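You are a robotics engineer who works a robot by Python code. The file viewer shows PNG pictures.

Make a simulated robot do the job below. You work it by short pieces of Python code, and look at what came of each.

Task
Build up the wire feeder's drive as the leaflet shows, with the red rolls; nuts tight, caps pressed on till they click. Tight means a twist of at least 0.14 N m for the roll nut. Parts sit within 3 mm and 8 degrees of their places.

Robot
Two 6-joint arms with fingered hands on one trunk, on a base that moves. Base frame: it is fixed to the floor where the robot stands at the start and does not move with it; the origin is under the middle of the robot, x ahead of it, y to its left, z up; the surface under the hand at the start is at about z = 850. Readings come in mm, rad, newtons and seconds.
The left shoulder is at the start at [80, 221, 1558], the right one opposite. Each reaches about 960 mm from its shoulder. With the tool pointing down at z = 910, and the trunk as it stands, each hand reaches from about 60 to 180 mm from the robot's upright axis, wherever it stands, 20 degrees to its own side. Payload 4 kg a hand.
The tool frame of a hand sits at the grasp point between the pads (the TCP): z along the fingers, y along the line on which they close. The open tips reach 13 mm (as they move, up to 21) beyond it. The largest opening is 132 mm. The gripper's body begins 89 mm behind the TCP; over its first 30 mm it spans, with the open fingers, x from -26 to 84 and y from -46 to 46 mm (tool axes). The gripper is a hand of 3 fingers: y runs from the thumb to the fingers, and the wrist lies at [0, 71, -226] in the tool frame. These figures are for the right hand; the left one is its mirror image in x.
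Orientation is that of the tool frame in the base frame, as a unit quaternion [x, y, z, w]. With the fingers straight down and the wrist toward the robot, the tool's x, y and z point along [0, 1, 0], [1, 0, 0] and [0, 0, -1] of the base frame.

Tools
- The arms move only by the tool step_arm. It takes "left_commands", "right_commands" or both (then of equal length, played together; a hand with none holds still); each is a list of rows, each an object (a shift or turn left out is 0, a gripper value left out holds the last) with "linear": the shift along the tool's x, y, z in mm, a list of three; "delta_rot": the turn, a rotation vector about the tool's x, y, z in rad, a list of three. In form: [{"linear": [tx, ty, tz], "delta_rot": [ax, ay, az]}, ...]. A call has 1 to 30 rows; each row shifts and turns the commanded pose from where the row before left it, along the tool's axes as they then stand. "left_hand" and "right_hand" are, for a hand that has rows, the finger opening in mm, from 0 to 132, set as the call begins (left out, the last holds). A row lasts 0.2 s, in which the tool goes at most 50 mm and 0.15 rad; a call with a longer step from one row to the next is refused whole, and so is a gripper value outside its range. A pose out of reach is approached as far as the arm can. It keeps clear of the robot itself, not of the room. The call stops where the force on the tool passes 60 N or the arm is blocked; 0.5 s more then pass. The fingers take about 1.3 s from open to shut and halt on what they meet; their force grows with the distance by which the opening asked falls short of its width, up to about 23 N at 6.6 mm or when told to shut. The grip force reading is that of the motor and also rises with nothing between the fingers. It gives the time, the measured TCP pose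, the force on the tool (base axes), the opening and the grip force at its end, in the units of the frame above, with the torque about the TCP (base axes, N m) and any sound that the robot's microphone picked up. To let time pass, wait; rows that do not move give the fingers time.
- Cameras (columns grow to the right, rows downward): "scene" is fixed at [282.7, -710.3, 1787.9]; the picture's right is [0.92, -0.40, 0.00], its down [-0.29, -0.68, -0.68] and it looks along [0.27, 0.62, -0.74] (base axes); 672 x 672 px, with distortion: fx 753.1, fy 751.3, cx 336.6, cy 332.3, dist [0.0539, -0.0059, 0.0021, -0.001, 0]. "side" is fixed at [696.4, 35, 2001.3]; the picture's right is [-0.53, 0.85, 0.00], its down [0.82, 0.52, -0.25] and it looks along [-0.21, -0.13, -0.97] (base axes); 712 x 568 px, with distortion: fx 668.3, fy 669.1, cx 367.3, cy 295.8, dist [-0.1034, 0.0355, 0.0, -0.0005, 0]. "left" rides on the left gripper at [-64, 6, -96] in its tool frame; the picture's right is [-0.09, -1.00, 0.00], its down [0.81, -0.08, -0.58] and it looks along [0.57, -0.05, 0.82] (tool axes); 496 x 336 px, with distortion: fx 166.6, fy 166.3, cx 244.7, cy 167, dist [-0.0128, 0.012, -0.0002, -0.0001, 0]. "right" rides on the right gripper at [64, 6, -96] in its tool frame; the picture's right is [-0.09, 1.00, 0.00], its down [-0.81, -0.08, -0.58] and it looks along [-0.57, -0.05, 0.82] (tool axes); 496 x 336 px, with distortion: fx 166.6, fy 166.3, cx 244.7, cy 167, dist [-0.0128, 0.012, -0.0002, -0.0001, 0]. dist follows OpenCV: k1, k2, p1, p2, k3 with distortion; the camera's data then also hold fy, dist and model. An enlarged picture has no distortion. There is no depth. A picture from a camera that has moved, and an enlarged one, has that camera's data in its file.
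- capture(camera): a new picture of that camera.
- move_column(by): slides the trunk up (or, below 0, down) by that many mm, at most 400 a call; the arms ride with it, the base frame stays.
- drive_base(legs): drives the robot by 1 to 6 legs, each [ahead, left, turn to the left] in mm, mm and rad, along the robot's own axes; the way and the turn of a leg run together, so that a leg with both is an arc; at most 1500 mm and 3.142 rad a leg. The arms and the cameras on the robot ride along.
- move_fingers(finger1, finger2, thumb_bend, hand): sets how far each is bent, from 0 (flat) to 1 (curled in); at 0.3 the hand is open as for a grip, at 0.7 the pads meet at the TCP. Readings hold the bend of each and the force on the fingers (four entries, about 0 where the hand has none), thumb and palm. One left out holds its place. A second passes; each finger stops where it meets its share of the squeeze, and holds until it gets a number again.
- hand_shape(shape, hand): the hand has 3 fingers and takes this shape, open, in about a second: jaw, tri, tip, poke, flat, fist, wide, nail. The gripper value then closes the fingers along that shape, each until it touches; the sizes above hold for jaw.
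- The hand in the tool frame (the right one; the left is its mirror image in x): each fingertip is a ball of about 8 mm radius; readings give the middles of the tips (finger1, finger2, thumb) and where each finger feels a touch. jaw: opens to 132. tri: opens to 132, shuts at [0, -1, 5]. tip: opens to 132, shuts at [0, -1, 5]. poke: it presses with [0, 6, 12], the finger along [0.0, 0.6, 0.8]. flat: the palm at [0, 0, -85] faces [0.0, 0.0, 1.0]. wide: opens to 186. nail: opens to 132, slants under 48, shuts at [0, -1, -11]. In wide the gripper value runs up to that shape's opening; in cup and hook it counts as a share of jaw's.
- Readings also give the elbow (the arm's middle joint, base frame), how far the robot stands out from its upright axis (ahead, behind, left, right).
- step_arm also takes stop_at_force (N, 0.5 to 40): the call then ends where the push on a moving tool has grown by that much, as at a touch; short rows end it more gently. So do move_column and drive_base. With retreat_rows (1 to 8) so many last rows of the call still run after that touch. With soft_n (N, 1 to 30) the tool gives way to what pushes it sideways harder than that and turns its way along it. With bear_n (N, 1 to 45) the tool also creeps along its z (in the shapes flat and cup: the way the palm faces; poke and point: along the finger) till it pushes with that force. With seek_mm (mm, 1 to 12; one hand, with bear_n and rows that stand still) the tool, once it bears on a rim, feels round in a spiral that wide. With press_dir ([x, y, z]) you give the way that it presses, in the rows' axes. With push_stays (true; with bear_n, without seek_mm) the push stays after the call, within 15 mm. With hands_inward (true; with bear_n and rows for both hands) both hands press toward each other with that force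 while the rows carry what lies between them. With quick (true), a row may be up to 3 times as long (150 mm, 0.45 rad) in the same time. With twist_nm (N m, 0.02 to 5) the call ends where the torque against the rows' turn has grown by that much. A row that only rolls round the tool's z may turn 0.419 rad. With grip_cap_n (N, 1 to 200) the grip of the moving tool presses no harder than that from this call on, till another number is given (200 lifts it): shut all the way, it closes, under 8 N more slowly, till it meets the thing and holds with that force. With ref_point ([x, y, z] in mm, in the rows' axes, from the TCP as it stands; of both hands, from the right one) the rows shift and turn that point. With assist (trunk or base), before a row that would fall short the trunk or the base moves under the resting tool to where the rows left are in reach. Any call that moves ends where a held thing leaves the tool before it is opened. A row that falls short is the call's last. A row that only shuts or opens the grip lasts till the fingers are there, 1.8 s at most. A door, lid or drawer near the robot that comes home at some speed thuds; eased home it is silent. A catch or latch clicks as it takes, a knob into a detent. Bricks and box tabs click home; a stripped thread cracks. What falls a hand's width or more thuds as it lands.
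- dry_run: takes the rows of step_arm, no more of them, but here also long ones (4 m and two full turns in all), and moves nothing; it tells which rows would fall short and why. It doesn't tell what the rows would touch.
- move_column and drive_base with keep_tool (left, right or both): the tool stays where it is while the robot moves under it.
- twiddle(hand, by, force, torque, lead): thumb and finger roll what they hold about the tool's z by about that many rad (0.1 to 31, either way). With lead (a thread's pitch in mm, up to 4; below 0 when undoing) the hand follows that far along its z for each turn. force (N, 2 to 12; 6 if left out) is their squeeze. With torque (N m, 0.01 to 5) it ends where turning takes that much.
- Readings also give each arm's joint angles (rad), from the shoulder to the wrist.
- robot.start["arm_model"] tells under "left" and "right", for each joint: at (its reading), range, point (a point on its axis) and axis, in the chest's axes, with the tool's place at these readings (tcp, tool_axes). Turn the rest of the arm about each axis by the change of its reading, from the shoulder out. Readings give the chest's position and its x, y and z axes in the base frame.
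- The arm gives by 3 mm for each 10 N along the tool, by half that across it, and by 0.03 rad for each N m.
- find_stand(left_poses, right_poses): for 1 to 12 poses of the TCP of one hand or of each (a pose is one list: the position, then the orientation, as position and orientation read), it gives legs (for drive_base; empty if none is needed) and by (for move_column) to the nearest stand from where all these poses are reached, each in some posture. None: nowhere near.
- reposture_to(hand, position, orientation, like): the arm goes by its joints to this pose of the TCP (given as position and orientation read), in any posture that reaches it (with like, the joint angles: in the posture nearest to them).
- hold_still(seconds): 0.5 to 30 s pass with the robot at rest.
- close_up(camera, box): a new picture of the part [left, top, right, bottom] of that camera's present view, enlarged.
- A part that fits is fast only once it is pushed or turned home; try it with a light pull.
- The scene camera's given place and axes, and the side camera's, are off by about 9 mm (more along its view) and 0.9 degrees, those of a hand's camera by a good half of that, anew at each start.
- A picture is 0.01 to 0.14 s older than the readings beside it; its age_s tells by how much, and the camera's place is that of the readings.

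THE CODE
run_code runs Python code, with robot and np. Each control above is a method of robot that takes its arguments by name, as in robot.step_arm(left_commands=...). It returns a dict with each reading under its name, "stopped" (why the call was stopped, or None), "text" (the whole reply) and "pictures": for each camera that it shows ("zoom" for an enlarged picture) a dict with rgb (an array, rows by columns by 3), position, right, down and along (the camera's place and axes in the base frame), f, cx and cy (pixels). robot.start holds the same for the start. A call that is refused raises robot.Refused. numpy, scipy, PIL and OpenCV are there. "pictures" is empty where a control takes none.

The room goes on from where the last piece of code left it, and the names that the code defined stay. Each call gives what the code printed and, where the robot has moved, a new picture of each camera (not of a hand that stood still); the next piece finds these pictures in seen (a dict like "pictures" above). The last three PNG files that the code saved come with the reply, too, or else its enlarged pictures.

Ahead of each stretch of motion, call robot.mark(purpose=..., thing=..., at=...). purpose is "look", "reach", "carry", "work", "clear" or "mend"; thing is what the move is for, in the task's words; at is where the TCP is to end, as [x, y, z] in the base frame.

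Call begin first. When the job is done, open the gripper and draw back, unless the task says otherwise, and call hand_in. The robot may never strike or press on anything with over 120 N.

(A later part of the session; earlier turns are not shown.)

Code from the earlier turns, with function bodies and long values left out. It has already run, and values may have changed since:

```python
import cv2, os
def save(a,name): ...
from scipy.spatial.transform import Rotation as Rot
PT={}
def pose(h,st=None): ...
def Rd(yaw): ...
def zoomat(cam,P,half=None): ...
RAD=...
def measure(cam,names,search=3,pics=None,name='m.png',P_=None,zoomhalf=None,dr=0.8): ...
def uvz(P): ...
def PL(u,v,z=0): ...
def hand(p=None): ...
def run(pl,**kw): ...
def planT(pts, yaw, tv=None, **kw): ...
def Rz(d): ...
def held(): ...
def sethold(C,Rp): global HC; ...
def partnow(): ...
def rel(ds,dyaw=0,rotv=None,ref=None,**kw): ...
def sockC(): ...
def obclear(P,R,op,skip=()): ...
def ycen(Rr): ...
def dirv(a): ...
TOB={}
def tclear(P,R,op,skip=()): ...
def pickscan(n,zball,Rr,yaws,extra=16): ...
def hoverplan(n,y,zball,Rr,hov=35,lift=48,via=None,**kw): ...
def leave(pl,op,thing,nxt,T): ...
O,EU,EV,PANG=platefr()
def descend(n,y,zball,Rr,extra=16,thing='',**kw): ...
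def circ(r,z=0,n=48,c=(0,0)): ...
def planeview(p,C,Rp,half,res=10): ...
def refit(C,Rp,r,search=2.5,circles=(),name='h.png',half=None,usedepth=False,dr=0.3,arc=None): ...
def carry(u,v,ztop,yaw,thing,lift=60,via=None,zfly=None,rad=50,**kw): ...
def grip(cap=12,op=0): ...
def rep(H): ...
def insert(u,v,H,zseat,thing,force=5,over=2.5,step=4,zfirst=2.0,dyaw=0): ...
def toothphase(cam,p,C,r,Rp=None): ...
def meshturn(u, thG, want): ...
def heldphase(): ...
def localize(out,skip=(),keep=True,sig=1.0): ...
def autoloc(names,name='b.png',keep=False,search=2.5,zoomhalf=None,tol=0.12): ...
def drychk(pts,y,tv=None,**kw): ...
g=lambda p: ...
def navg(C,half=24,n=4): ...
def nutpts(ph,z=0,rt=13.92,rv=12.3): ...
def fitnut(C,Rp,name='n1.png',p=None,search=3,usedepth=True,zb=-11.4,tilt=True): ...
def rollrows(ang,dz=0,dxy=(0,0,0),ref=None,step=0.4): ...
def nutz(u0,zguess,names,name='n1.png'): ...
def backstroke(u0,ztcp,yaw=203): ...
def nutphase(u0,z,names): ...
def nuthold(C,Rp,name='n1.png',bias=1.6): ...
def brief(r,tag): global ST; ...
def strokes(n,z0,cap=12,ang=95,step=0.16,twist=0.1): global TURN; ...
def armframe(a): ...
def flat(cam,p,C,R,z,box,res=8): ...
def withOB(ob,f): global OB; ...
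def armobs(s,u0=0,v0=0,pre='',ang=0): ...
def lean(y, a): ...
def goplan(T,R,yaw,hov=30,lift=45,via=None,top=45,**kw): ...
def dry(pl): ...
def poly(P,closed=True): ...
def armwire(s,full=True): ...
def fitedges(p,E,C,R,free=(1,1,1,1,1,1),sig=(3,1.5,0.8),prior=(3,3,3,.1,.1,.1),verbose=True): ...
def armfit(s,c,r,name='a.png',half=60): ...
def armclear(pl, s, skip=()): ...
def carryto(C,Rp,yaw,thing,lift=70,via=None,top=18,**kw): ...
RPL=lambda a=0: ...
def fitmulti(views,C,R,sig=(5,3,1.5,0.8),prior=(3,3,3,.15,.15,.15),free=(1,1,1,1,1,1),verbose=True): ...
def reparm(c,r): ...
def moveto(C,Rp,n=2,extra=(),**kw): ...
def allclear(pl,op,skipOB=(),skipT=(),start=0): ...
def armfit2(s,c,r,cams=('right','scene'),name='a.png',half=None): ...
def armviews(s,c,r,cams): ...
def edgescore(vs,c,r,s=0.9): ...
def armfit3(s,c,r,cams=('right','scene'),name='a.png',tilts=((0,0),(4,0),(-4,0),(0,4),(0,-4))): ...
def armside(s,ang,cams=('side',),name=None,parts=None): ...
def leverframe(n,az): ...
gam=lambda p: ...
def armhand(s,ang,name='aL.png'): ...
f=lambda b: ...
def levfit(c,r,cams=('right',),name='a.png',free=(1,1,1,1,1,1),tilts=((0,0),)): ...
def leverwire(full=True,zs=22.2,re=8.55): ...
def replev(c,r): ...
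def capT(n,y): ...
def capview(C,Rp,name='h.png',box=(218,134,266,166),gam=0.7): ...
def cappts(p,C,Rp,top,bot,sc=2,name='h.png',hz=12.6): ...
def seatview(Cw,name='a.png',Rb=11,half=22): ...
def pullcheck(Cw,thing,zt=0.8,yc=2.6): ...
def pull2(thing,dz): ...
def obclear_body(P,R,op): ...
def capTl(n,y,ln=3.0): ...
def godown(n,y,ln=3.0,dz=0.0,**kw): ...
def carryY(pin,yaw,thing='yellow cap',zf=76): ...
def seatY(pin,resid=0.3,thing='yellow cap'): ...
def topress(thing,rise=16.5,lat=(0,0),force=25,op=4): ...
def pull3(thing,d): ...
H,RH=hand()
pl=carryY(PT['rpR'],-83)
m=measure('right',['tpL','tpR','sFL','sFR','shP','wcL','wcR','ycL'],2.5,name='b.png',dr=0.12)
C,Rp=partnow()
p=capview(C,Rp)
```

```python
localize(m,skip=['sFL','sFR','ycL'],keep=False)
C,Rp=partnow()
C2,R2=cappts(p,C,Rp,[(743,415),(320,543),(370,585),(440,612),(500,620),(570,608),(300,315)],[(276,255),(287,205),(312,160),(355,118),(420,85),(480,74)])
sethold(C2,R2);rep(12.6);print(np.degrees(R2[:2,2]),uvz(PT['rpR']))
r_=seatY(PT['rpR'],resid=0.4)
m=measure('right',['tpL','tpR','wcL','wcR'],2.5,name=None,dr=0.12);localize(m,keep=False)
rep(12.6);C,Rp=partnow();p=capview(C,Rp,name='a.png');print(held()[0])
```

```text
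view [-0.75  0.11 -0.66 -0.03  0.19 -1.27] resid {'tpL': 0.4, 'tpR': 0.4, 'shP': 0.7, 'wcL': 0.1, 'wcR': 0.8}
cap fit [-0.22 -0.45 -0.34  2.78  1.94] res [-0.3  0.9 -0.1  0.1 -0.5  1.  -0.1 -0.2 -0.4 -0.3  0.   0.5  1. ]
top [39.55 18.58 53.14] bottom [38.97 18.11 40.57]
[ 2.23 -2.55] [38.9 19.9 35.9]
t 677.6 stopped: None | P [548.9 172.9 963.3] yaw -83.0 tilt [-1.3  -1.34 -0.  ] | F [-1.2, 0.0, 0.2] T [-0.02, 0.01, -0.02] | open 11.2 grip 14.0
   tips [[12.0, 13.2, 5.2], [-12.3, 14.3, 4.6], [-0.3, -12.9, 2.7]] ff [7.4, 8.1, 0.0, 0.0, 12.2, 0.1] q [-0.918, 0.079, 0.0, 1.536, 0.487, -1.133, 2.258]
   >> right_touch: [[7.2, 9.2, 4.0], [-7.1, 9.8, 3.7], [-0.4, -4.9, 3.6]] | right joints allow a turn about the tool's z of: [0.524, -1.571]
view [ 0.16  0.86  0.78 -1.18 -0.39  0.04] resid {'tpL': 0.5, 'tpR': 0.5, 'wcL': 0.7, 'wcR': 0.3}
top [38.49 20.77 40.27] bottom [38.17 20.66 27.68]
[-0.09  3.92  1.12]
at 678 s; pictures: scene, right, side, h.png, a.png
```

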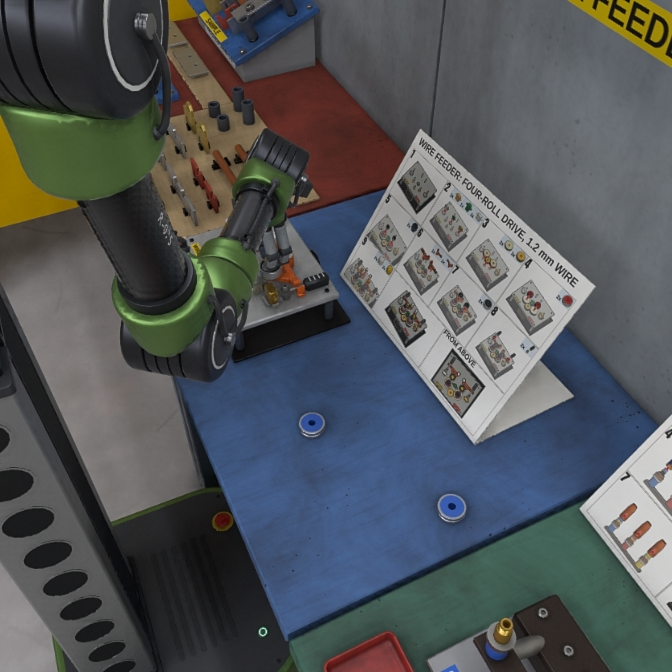

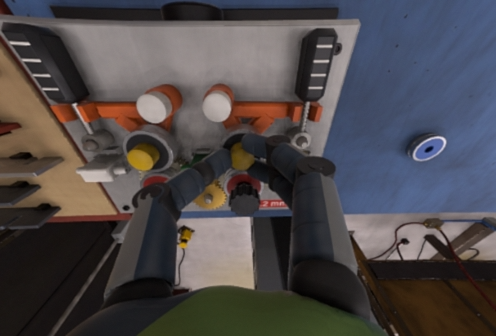

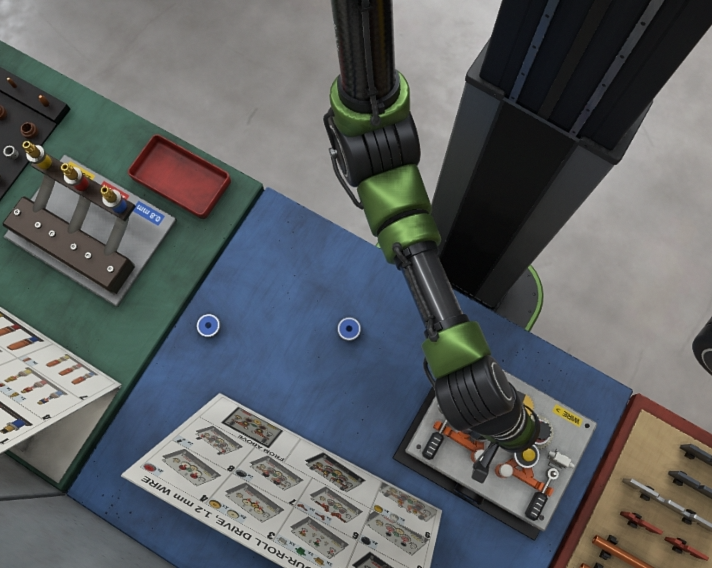

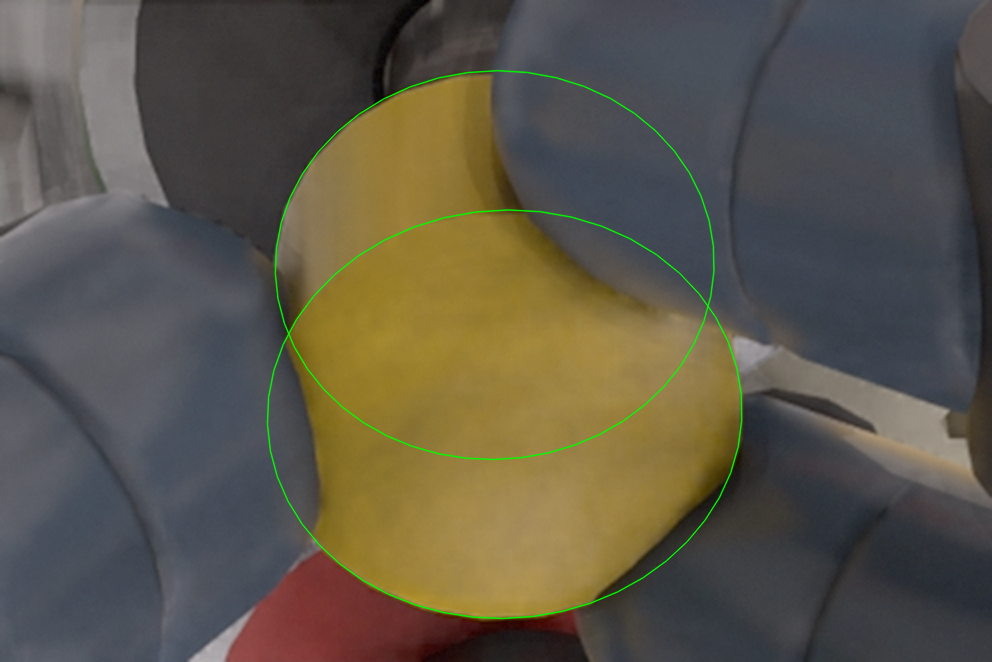

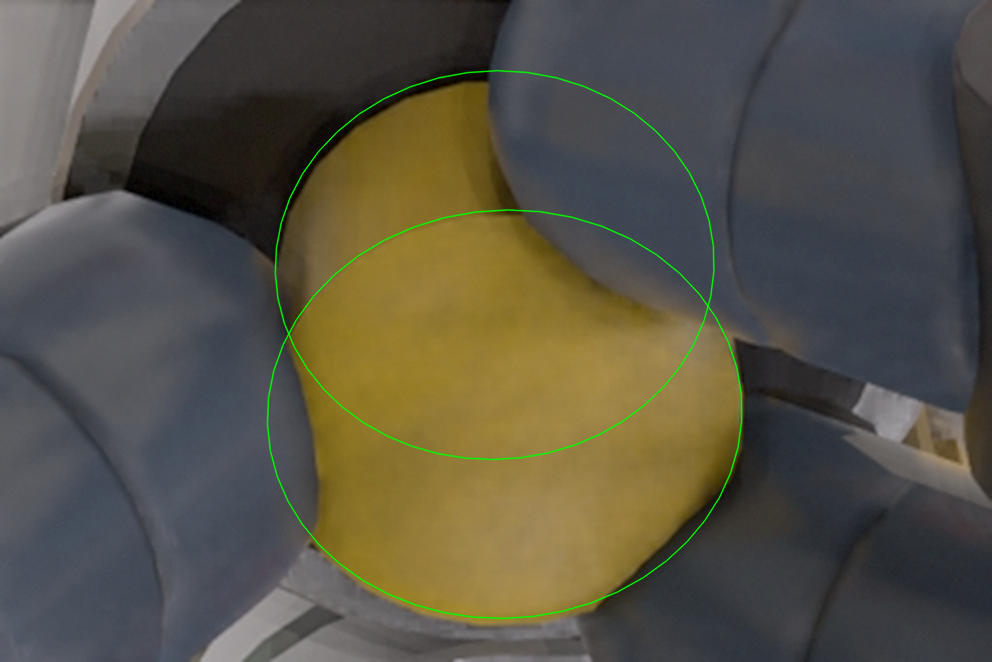

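```python
r_=topress('yellow cap',rise=17,lat=(-0.3,1.8))
m=measure('right',['tpL','tpR','wcL','wcR'],2.5,name=None,dr=0.12);localize(m,keep=False)
CYR=PL(38.7,20.3,39.3);H,RH=hand();print(H,pose('right')[0],RH.T@(CYR-H))
p2=seatview(CYR,Rb=16.9,half=30)
```

```text
t 679.4 stopped: None | P [547.6 170.7 978.9] yaw -83.1 tilt [-0.22 -0.24 -0.  ] | F [-0.1, 0.0, -0.5] T [0.05, 0.02, 0.03] | open 19.3 grip 0.1
   tips [[12.2, 18.3, 5.6], [-12.1, 17.7, 6.6], [-0.2, -18.8, 4.0]] ff [0.0, 0.0, 0.1, 0.1, 0.0, 0.0] q [-0.901, 0.07, 0.0, 1.59, 0.513, -1.178, 2.265]
   >> right joints allow a turn about the tool's z of: [0.524, -1.396]
t 683.0 stopped: stopped in row 11 (right hand): the force on the tool changed by as much as was asked; the commanded pose now lies on the row's line, as far along as the tool got | P [548.5 170.4 970. ] yaw -83.1 tilt [-0.09 -0.35 -0.  ] | F [-2.0, -2.7, 5.9] T [-0.04, 0.02, 0.02] | open 4.3 grip 0.2
   tips [[12.0, 9.5, 6.0], [-11.4, 11.1, 6.7], [-0.7, -13.3, 4.2]] ff [1.4, 5.4, 0.0, 0.0, 1.4, 0.1] q [-0.902, 0.073, 0.0, 1.559, 0.52, -1.15, 2.251]
   >> right_touch: [[7.1, 6.6, 9.5], [-7.9, 8.9, 10.6], [-0.7, -6.3, 9.3]] | right joints allow a turn about the tool's z of: [0.524, -1.571] | heard: snap | stopped in row 11 (right hand): the force on the tool changed by as much as was asked; the commanded pose now lies on the row's line, as far along as the tool got
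view [ 0.32 -0.16  0.24 -0.44 -0.26  0.17] resid {'tpL': 0.5, 'tpR': 0.5, 'wcL': 0.8, 'wcR': 0.4}
[546.9  171.34 969.95] [548.5 170.4 970. ] [-0.43  2.88  8.61]
at 683 s; pictures: scene, right, side, a.png
```

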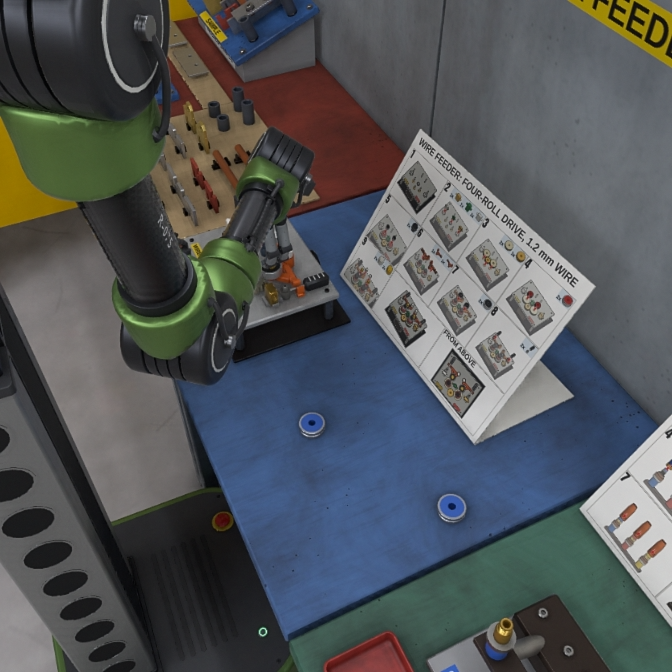

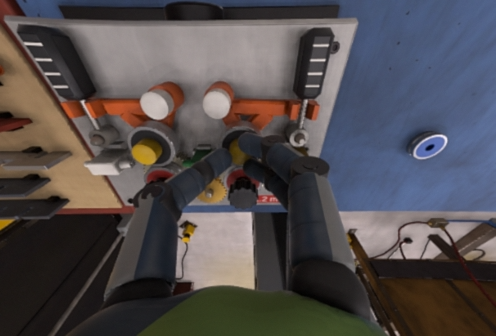

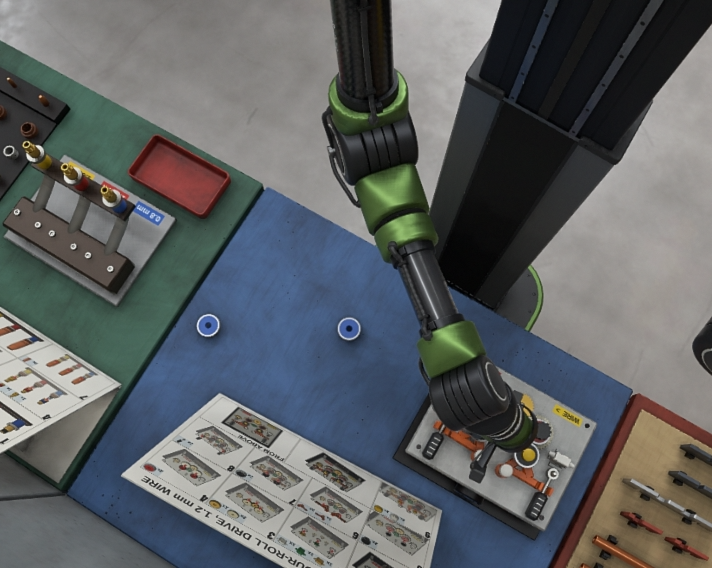

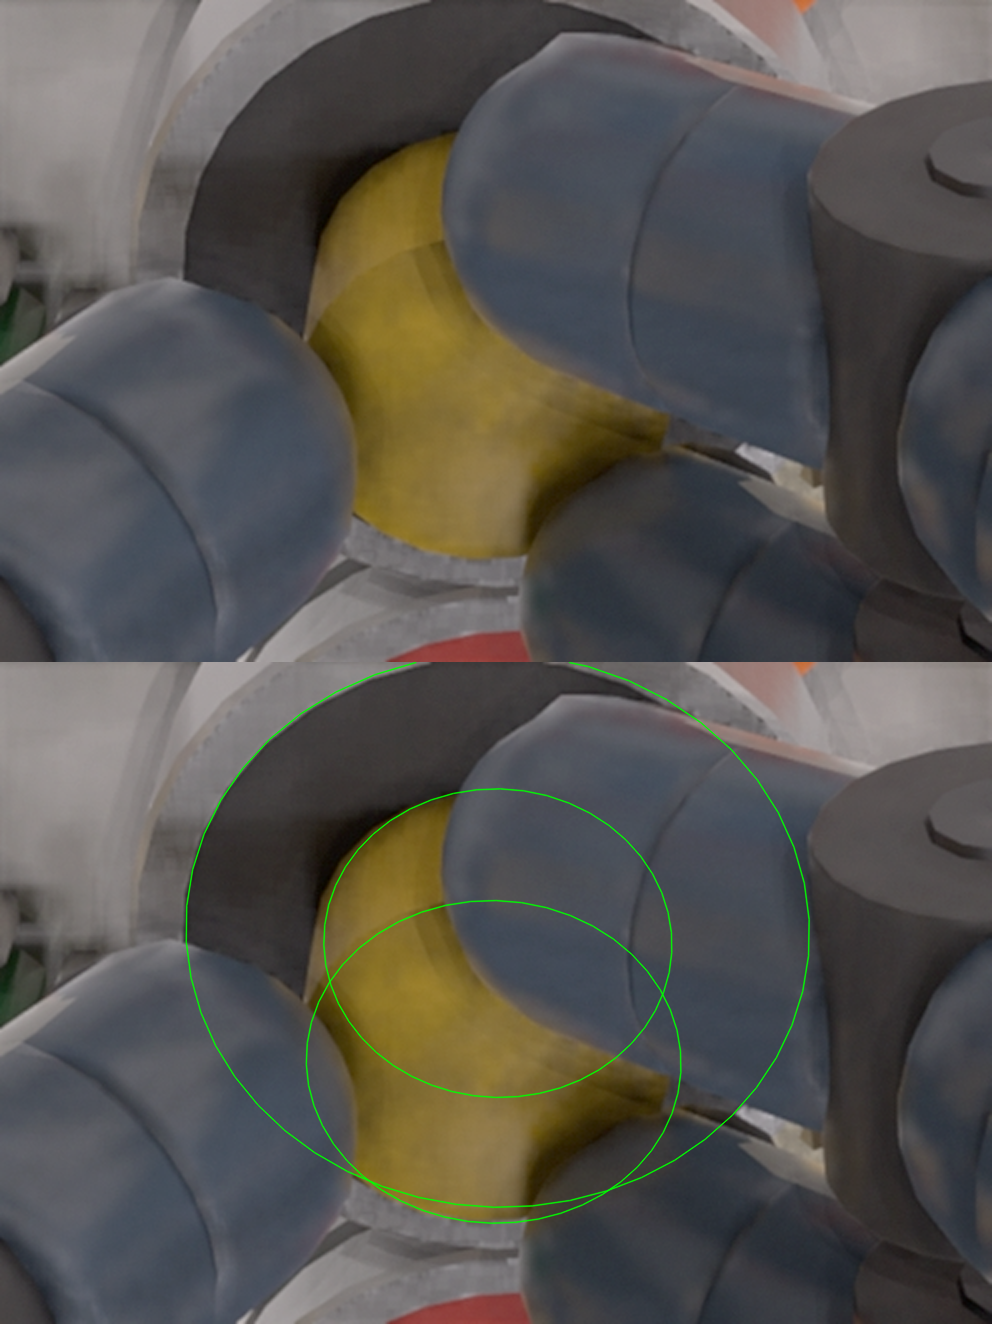

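```python
r_=pull3('yellow cap',np.array([-0.4,0,-6.3]))
m=measure('right',['tpL','tpR','wcL','wcR'],2.5,name=None,dr=0.12);localize(m,keep=False)
p2=seatview(CYR,Rb=16.9,half=30)
```

```text
t 685.2 stopped: None | P [548.  171.8 960.4] yaw -83.1 tilt [-0.22 -0.13 -0.  ] | F [0.6, -0.4, 1.3] T [-0.06, 0.02, 0.0] | open 20.8 grip 0.0
   tips [[12.2, 18.4, 5.0], [-12.2, 19.4, 5.1], [0.3, -19.1, 4.0]] ff [0.1, 1.8, 0.1, 0.1, 0.0, 0.0] q [-0.901, 0.073, 0.0, 1.536, 0.525, -1.134, 2.239]
   >> right_touch: [-, [-9.4, 16.9, 15.4], -] | right joints allow a turn about the tool's z of: [0.524, -1.571]
t 686.4 stopped: None | P [547.7 172.6 960.4] yaw -83.1 tilt [-0.22 -0.13 -0.  ] | F [-1.1, 0.2, 0.5] T [0.05, 0.03, -0.01] | open 13.1 grip 8.6
   tips [[11.4, 12.5, 5.4], [-12.1, 12.4, 5.3], [-0.1, -13.5, 3.5]] ff [2.8, 3.7, 0.0, 0.0, 7.9, 0.1] q [-0.901, 0.075, 0.0, 1.532, 0.525, -1.133, 2.239]
   >> right_touch: [[6.1, 7.6, 4.6], [-7.1, 8.8, 4.4], [-1.4, -9.4, 6.1]] | right joints allow a turn about the tool's z of: [0.524, -1.571]
t 688.0 stopped: stopped in row 5 (right hand): the force on the tool changed by as much as was asked; the commanded pose now lies on the row's line, as far along as the tool got | P [547.8 171.3 961.8] yaw -83.1 tilt [-0.22 -0.13 -0.  ] | F [-1.0, -0.6, -1.9] T [0.02, 0.01, 0.06] | open 11.9 grip 8.6
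   tips [[11.9, 11.6, 3.6], [-12.1, 12.4, 5.3], [-0.1, -13.5, 3.5]] ff [3.8, 4.6, 0.1, 0.0, 6.7, 0.1] q [-0.901, 0.073, 0.0, 1.538, 0.524, -1.138, 2.241]
   >> right_touch: [[6.8, 8.9, 4.3], [-8.6, 10.2, 6.6], [-1.8, -7.1, 3.6]] | right joints allow a turn about the tool's z of: [0.524, -1.571] | stopped in row 5 (right hand): the force on the tool changed by as much as was asked; the commanded pose now lies on the row's line, as far along as the tool got
view [ 0.57 -0.15  0.04 -0.19  0.86 -0.23] resid {'tpL': 0.3, 'tpR': 0.2, 'wcL': 0.5, 'wcR': 0.6}
at 688 s; pictures: scene, right, side, a.png
```

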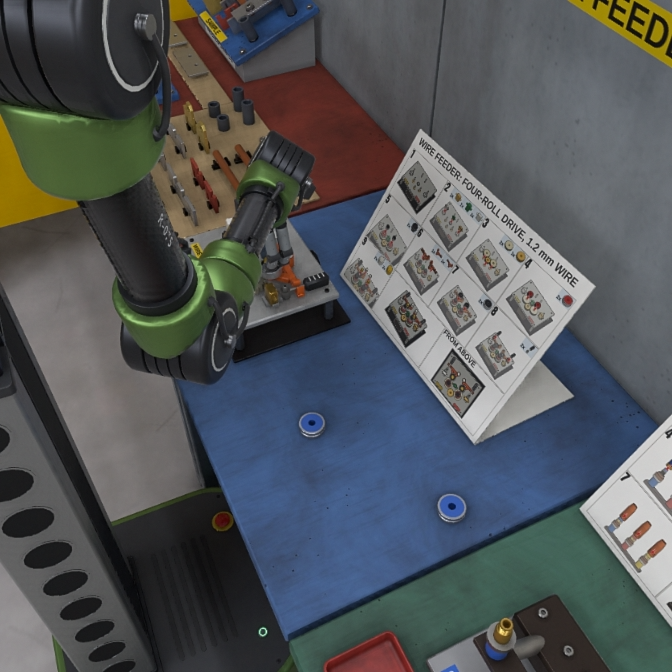

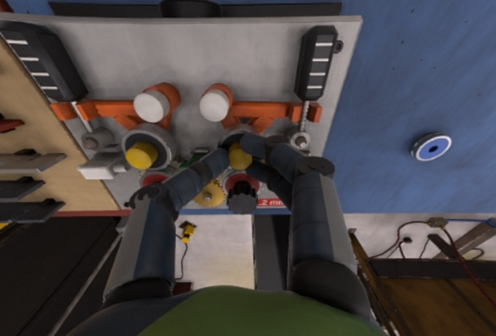

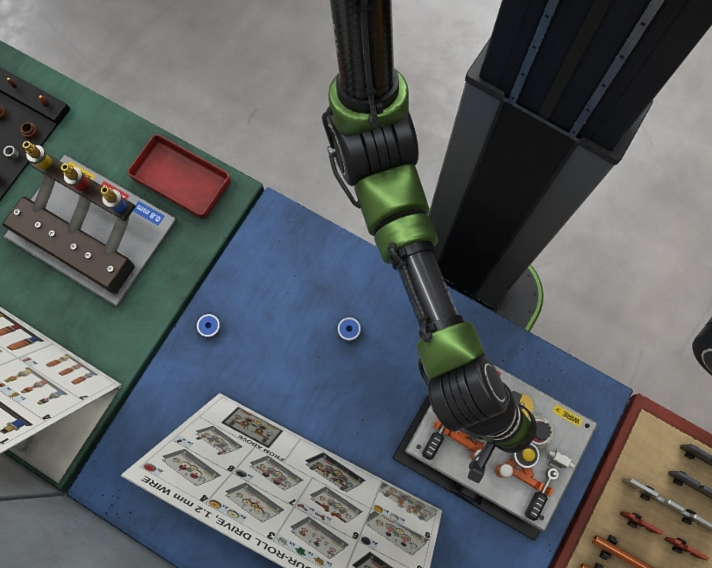

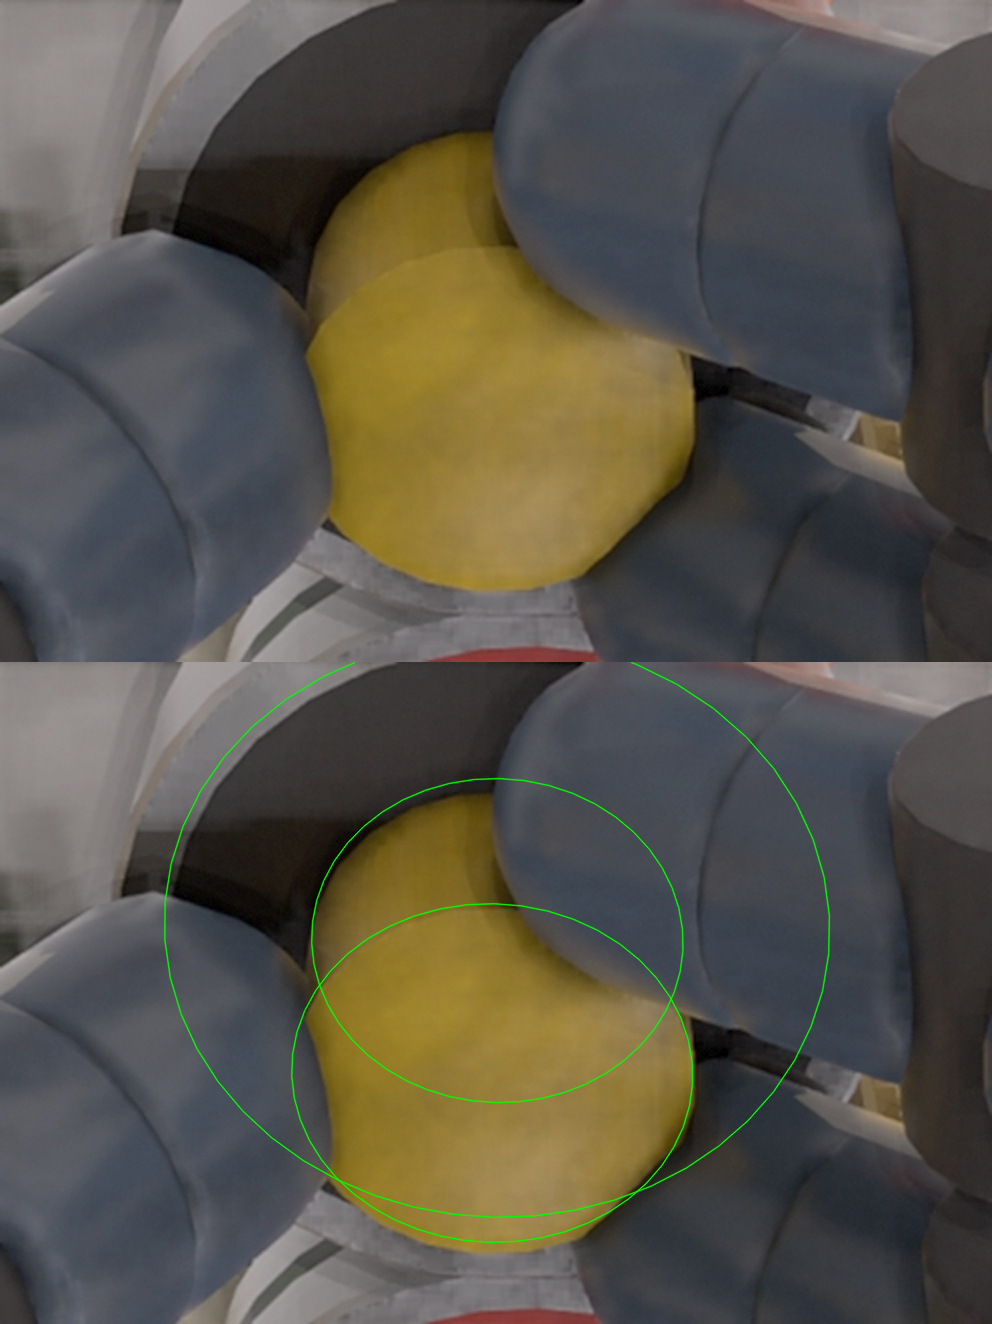

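```python
P0=pose('right')[0]
robot.mark(purpose='clear',thing='yellow cap',at=list(P0+[-15,-5,85]))
rel([[0,0,0],[0,0,12],[0,0,22],[-5,-2,28],[-10,-3,23]],right_hand=24,grip_cap_n=200)
PT['ycR']=CYR.copy();RAD['ycR']=9.42
m=measure('right',['tpL','tpR','wcL','wcR','ycL','ycR','sFL','sFR'],3,name='b.png',dr=0.15)
p=zoomat('right',PL(0,20,20),150);save(cv2.resize((255*(p['rgb']/255)**0.75).astype(np.uint8),None,fx=2.4,fy=2.4,interpolation=cv2.INTER_CUBIC),'a.png')
```

```text
t 690.3 stopped: None | P [ 533.6  164.8 1048.8] yaw -83.1 tilt [-0.22 -0.24 -0.  ] | F [0.8, 0.5, 0.1] T [-0.01, 0.0, -0.01] | open 24.7 grip 0.1
   tips [[12.1, 20.4, 5.1], [-11.8, 19.7, 4.9], [0.0, -21.6, 3.9]] ff [0.0, 0.0, 0.0, 0.0, 0.1, 0.1] q [-0.923, 0.049, 0.0, 1.815, 0.473, -1.349, 2.389]
   >> right joints allow a turn about the tool's z of: [0.524, -1.047]
at 690 s; pictures: scene, right, side, b.png, a.png
```

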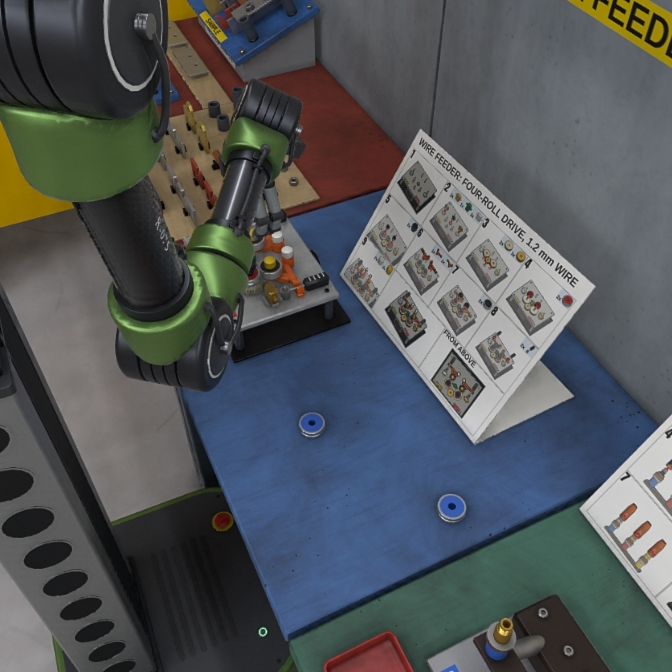

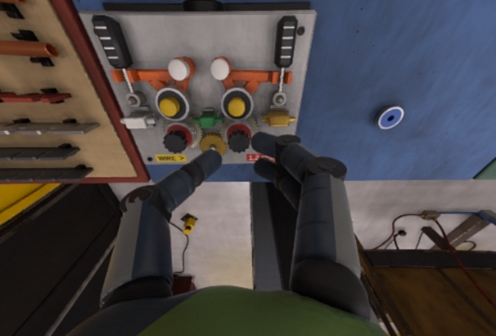

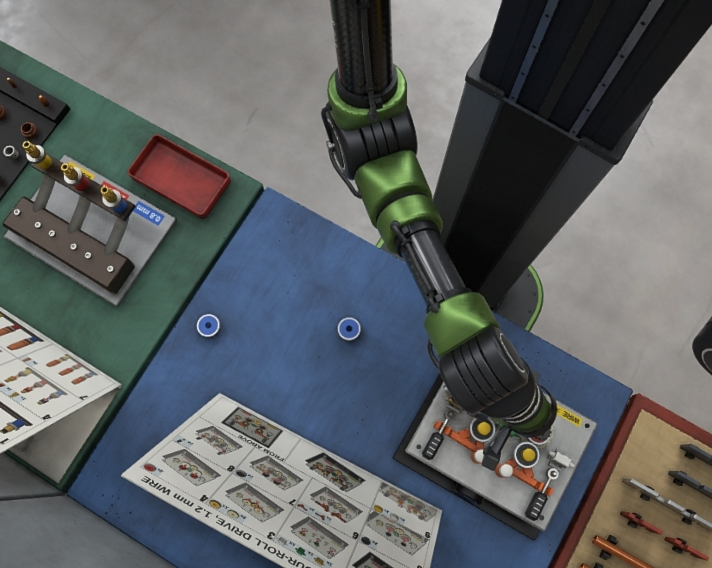

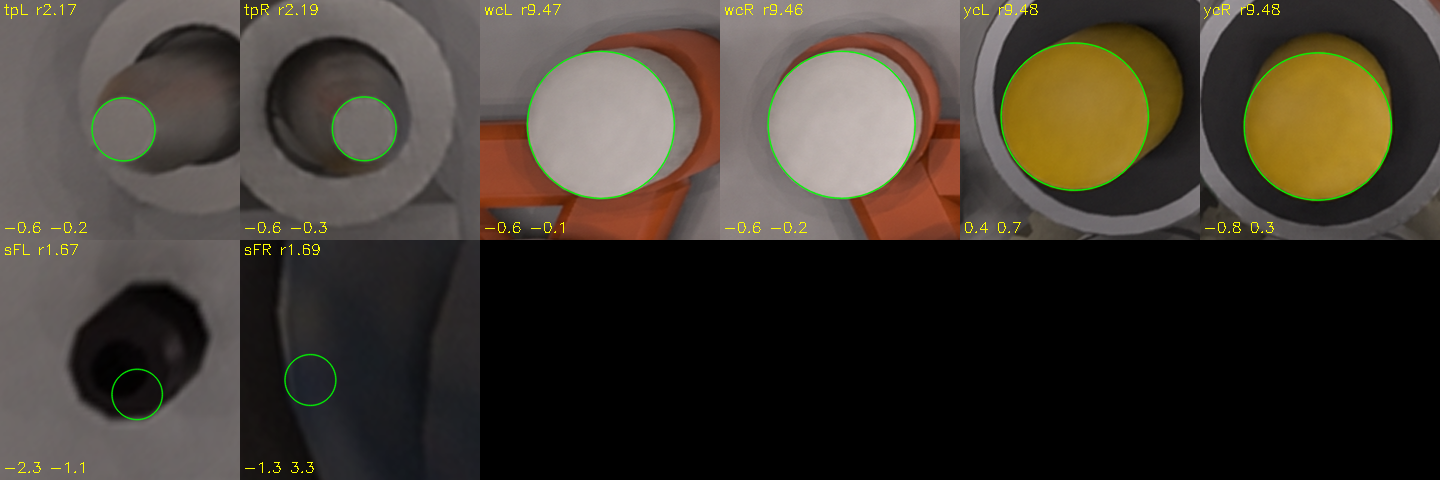

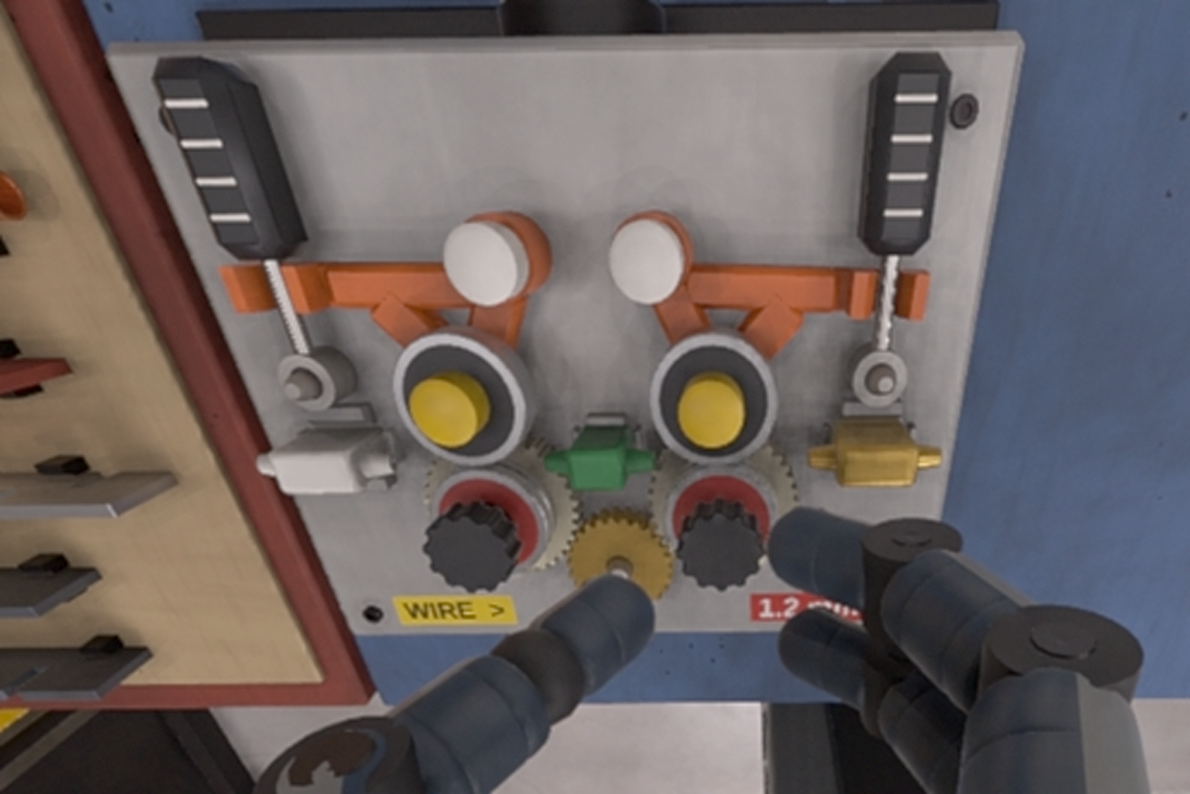

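```python
localize(m,skip=['sFL','sFR','ycL','ycR'],keep=False)
PT['prL_']=PL(-40,20,26.7);PT['prR_']=PL(40,20,26.7);RAD['prL_']=RAD['prR_']=16.88
m2=measure('right',['ycL','ycR','prL_','prR_','wcL','wcR'],3,name='b.png',dr=0.15)
for n in m2: print(n,uvz(m2[n][3]),round(m2[n][4],2))
RP=np.stack([EU,EV,[0,0,1.]],1)
tiles=[]
for u in (-88,88):
    Cc=PL(u,52,20);p=zoomat('right',Cc,45);img=planeview(p,Cc,RP,25).copy()
    img=(255*(img/255)**0.75).astype(np.uint8)
    for k in range(-20,21,5):
        cv2.line(img,(0,250-k*10),(12,250-k*10),(0,255,0),1);cv2.putText(img,str(52+k),(14,254-k*10),0,0.4,(0,255,0),1)
        cv2.line(img,(250+k*10,488),(250+k*10,500),(0,255,0),1);cv2.putText(img,str(u+k),(236+k*10,484),0,0.4,(0,255,0),1)
    tiles.append(img)
save(np.hstack(tiles),'a.png')
for u in (-91.8,91.8):
    c,r=levfit(PL(u,24.3,0.2),Rz(PANG),name=None);replev(c,r)
```

```text
view [-0.11 -0.46 -0.2   0.49 -0.56  0.07] resid {'tpL': 0.3, 'tpR': 0.2, 'wcL': 0.4, 'wcR': 0.1}
ycL [-40.13  21.24  39.3 ] 9.46
ycR [38.22 20.13 39.3 ] 9.47
prL_ [-40.06  20.8   26.7 ] 16.91
prR_ [38.54 19.86 26.7 ] 16.9
wcL [-22.04  58.22  34.  ] 9.47
wcR [21.95 58.23 34.  ] 9.46
lever: shift [ 0.6  -1.    0.89] az 2.2 pitch -0.7 roll -0.6
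eye bottom [-90.78  24.87   1.09] rod at fork [-91.01  50.    12.8 ] handle end [-91.06 102.86   0.19] az 0.2
lever: shift [-0.36  0.64  0.63] az 1.4 pitch -1.5 roll 0.4
eye bottom [91.15 23.96  0.83] rod at fork [91.52 49.27 12.16] handle end [ 92.   101.93  -1.26] az -0.6
at 690 s; pictures: b.png, a.png
```

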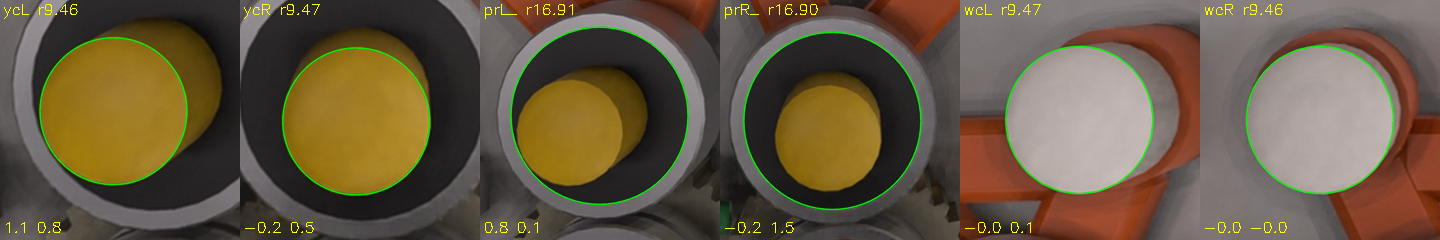

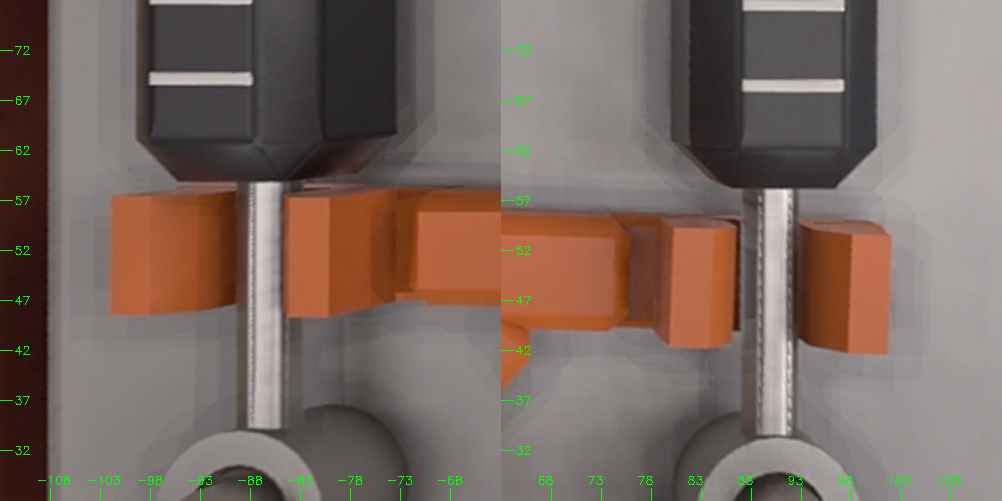

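```python
Tend=np.array([450,-90,1080.])
pl=planT([Tend],-95,d0=0,d1=0);dry(pl)
robot.mark(purpose='clear',thing='wire feeder drive',at=list(Tend))
run(pl,right_hand=120)
a=zoomat('side',PL(0,10,20),150)['rgb'];b=zoomat('scene',PL(0,10,20),150)['rgb']
save(a,'a.png');save(b,'b.png')
```

```text
plan right: 9 rows, L 270, tilt max 0 deg, worst margin (np.float64(0.13), 3, 8), ik err 0.0, q end [-0.36 -0.6   0.    2.43  0.62 -1.5   2.08]
9 every row is in reach
t 693.4 stopped: None | P [ 452.5  -91.  1078.3] yaw -95.0 tilt [-0.21  0.35  0.  ] | F [-0.1, 0.3, 0.0] T [0.01, 0.01, 0.0] | open 120.2 grip 0.1
   tips [[11.6, 68.2, 5.7], [-12.3, 67.5, 4.9], [-0.1, -69.2, 4.2]] ff [0.1, 0.1, 0.0, 0.0, 0.0, 0.0] q [-0.38, -0.606, 0.0, 2.433, 0.614, -1.491, 2.1]
   >> right joints allow a turn about the tool's z of: [0.698, -0.698]
at 693 s; pictures: scene, right, side, a.png, b.png
```

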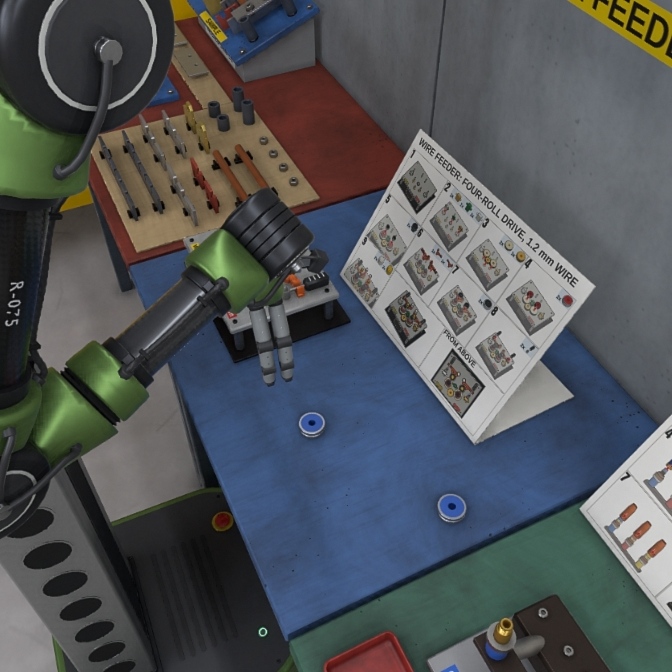

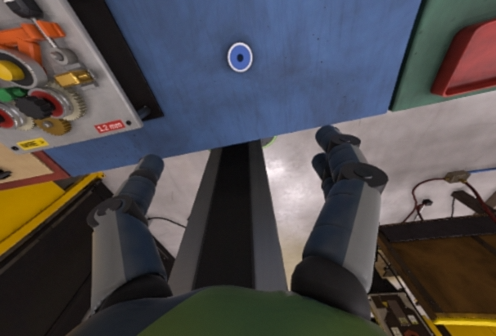

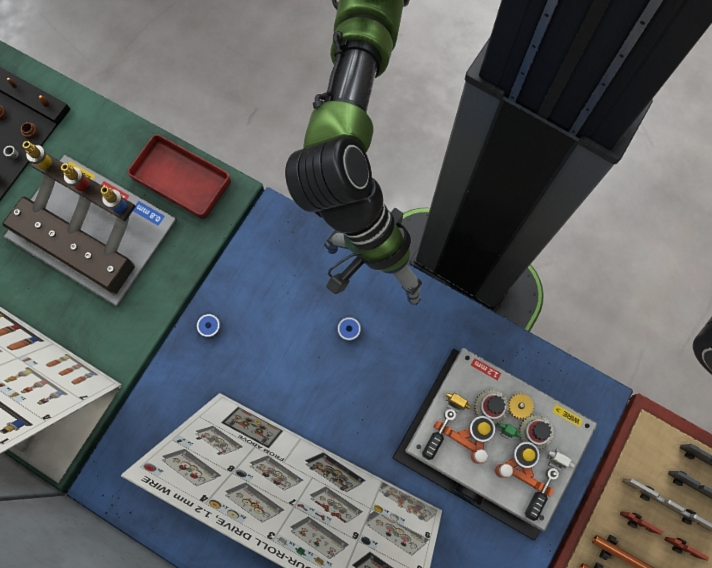

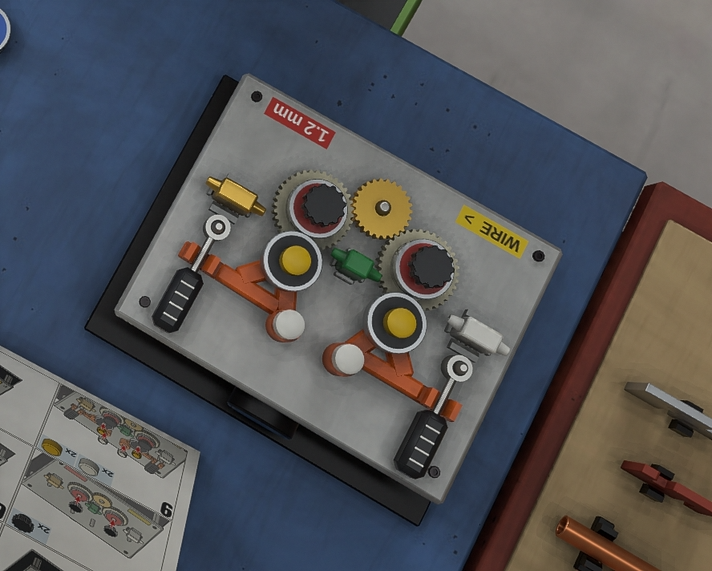

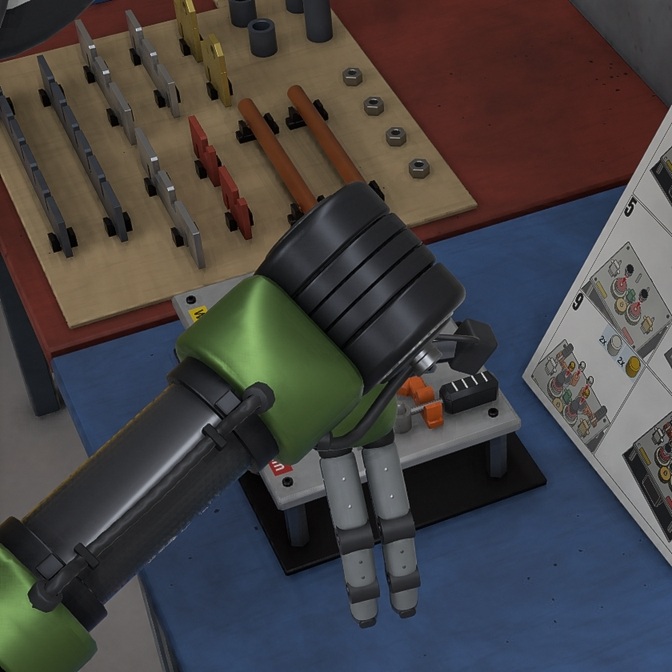

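Request:
hand_in()

```text
Handed in.
```

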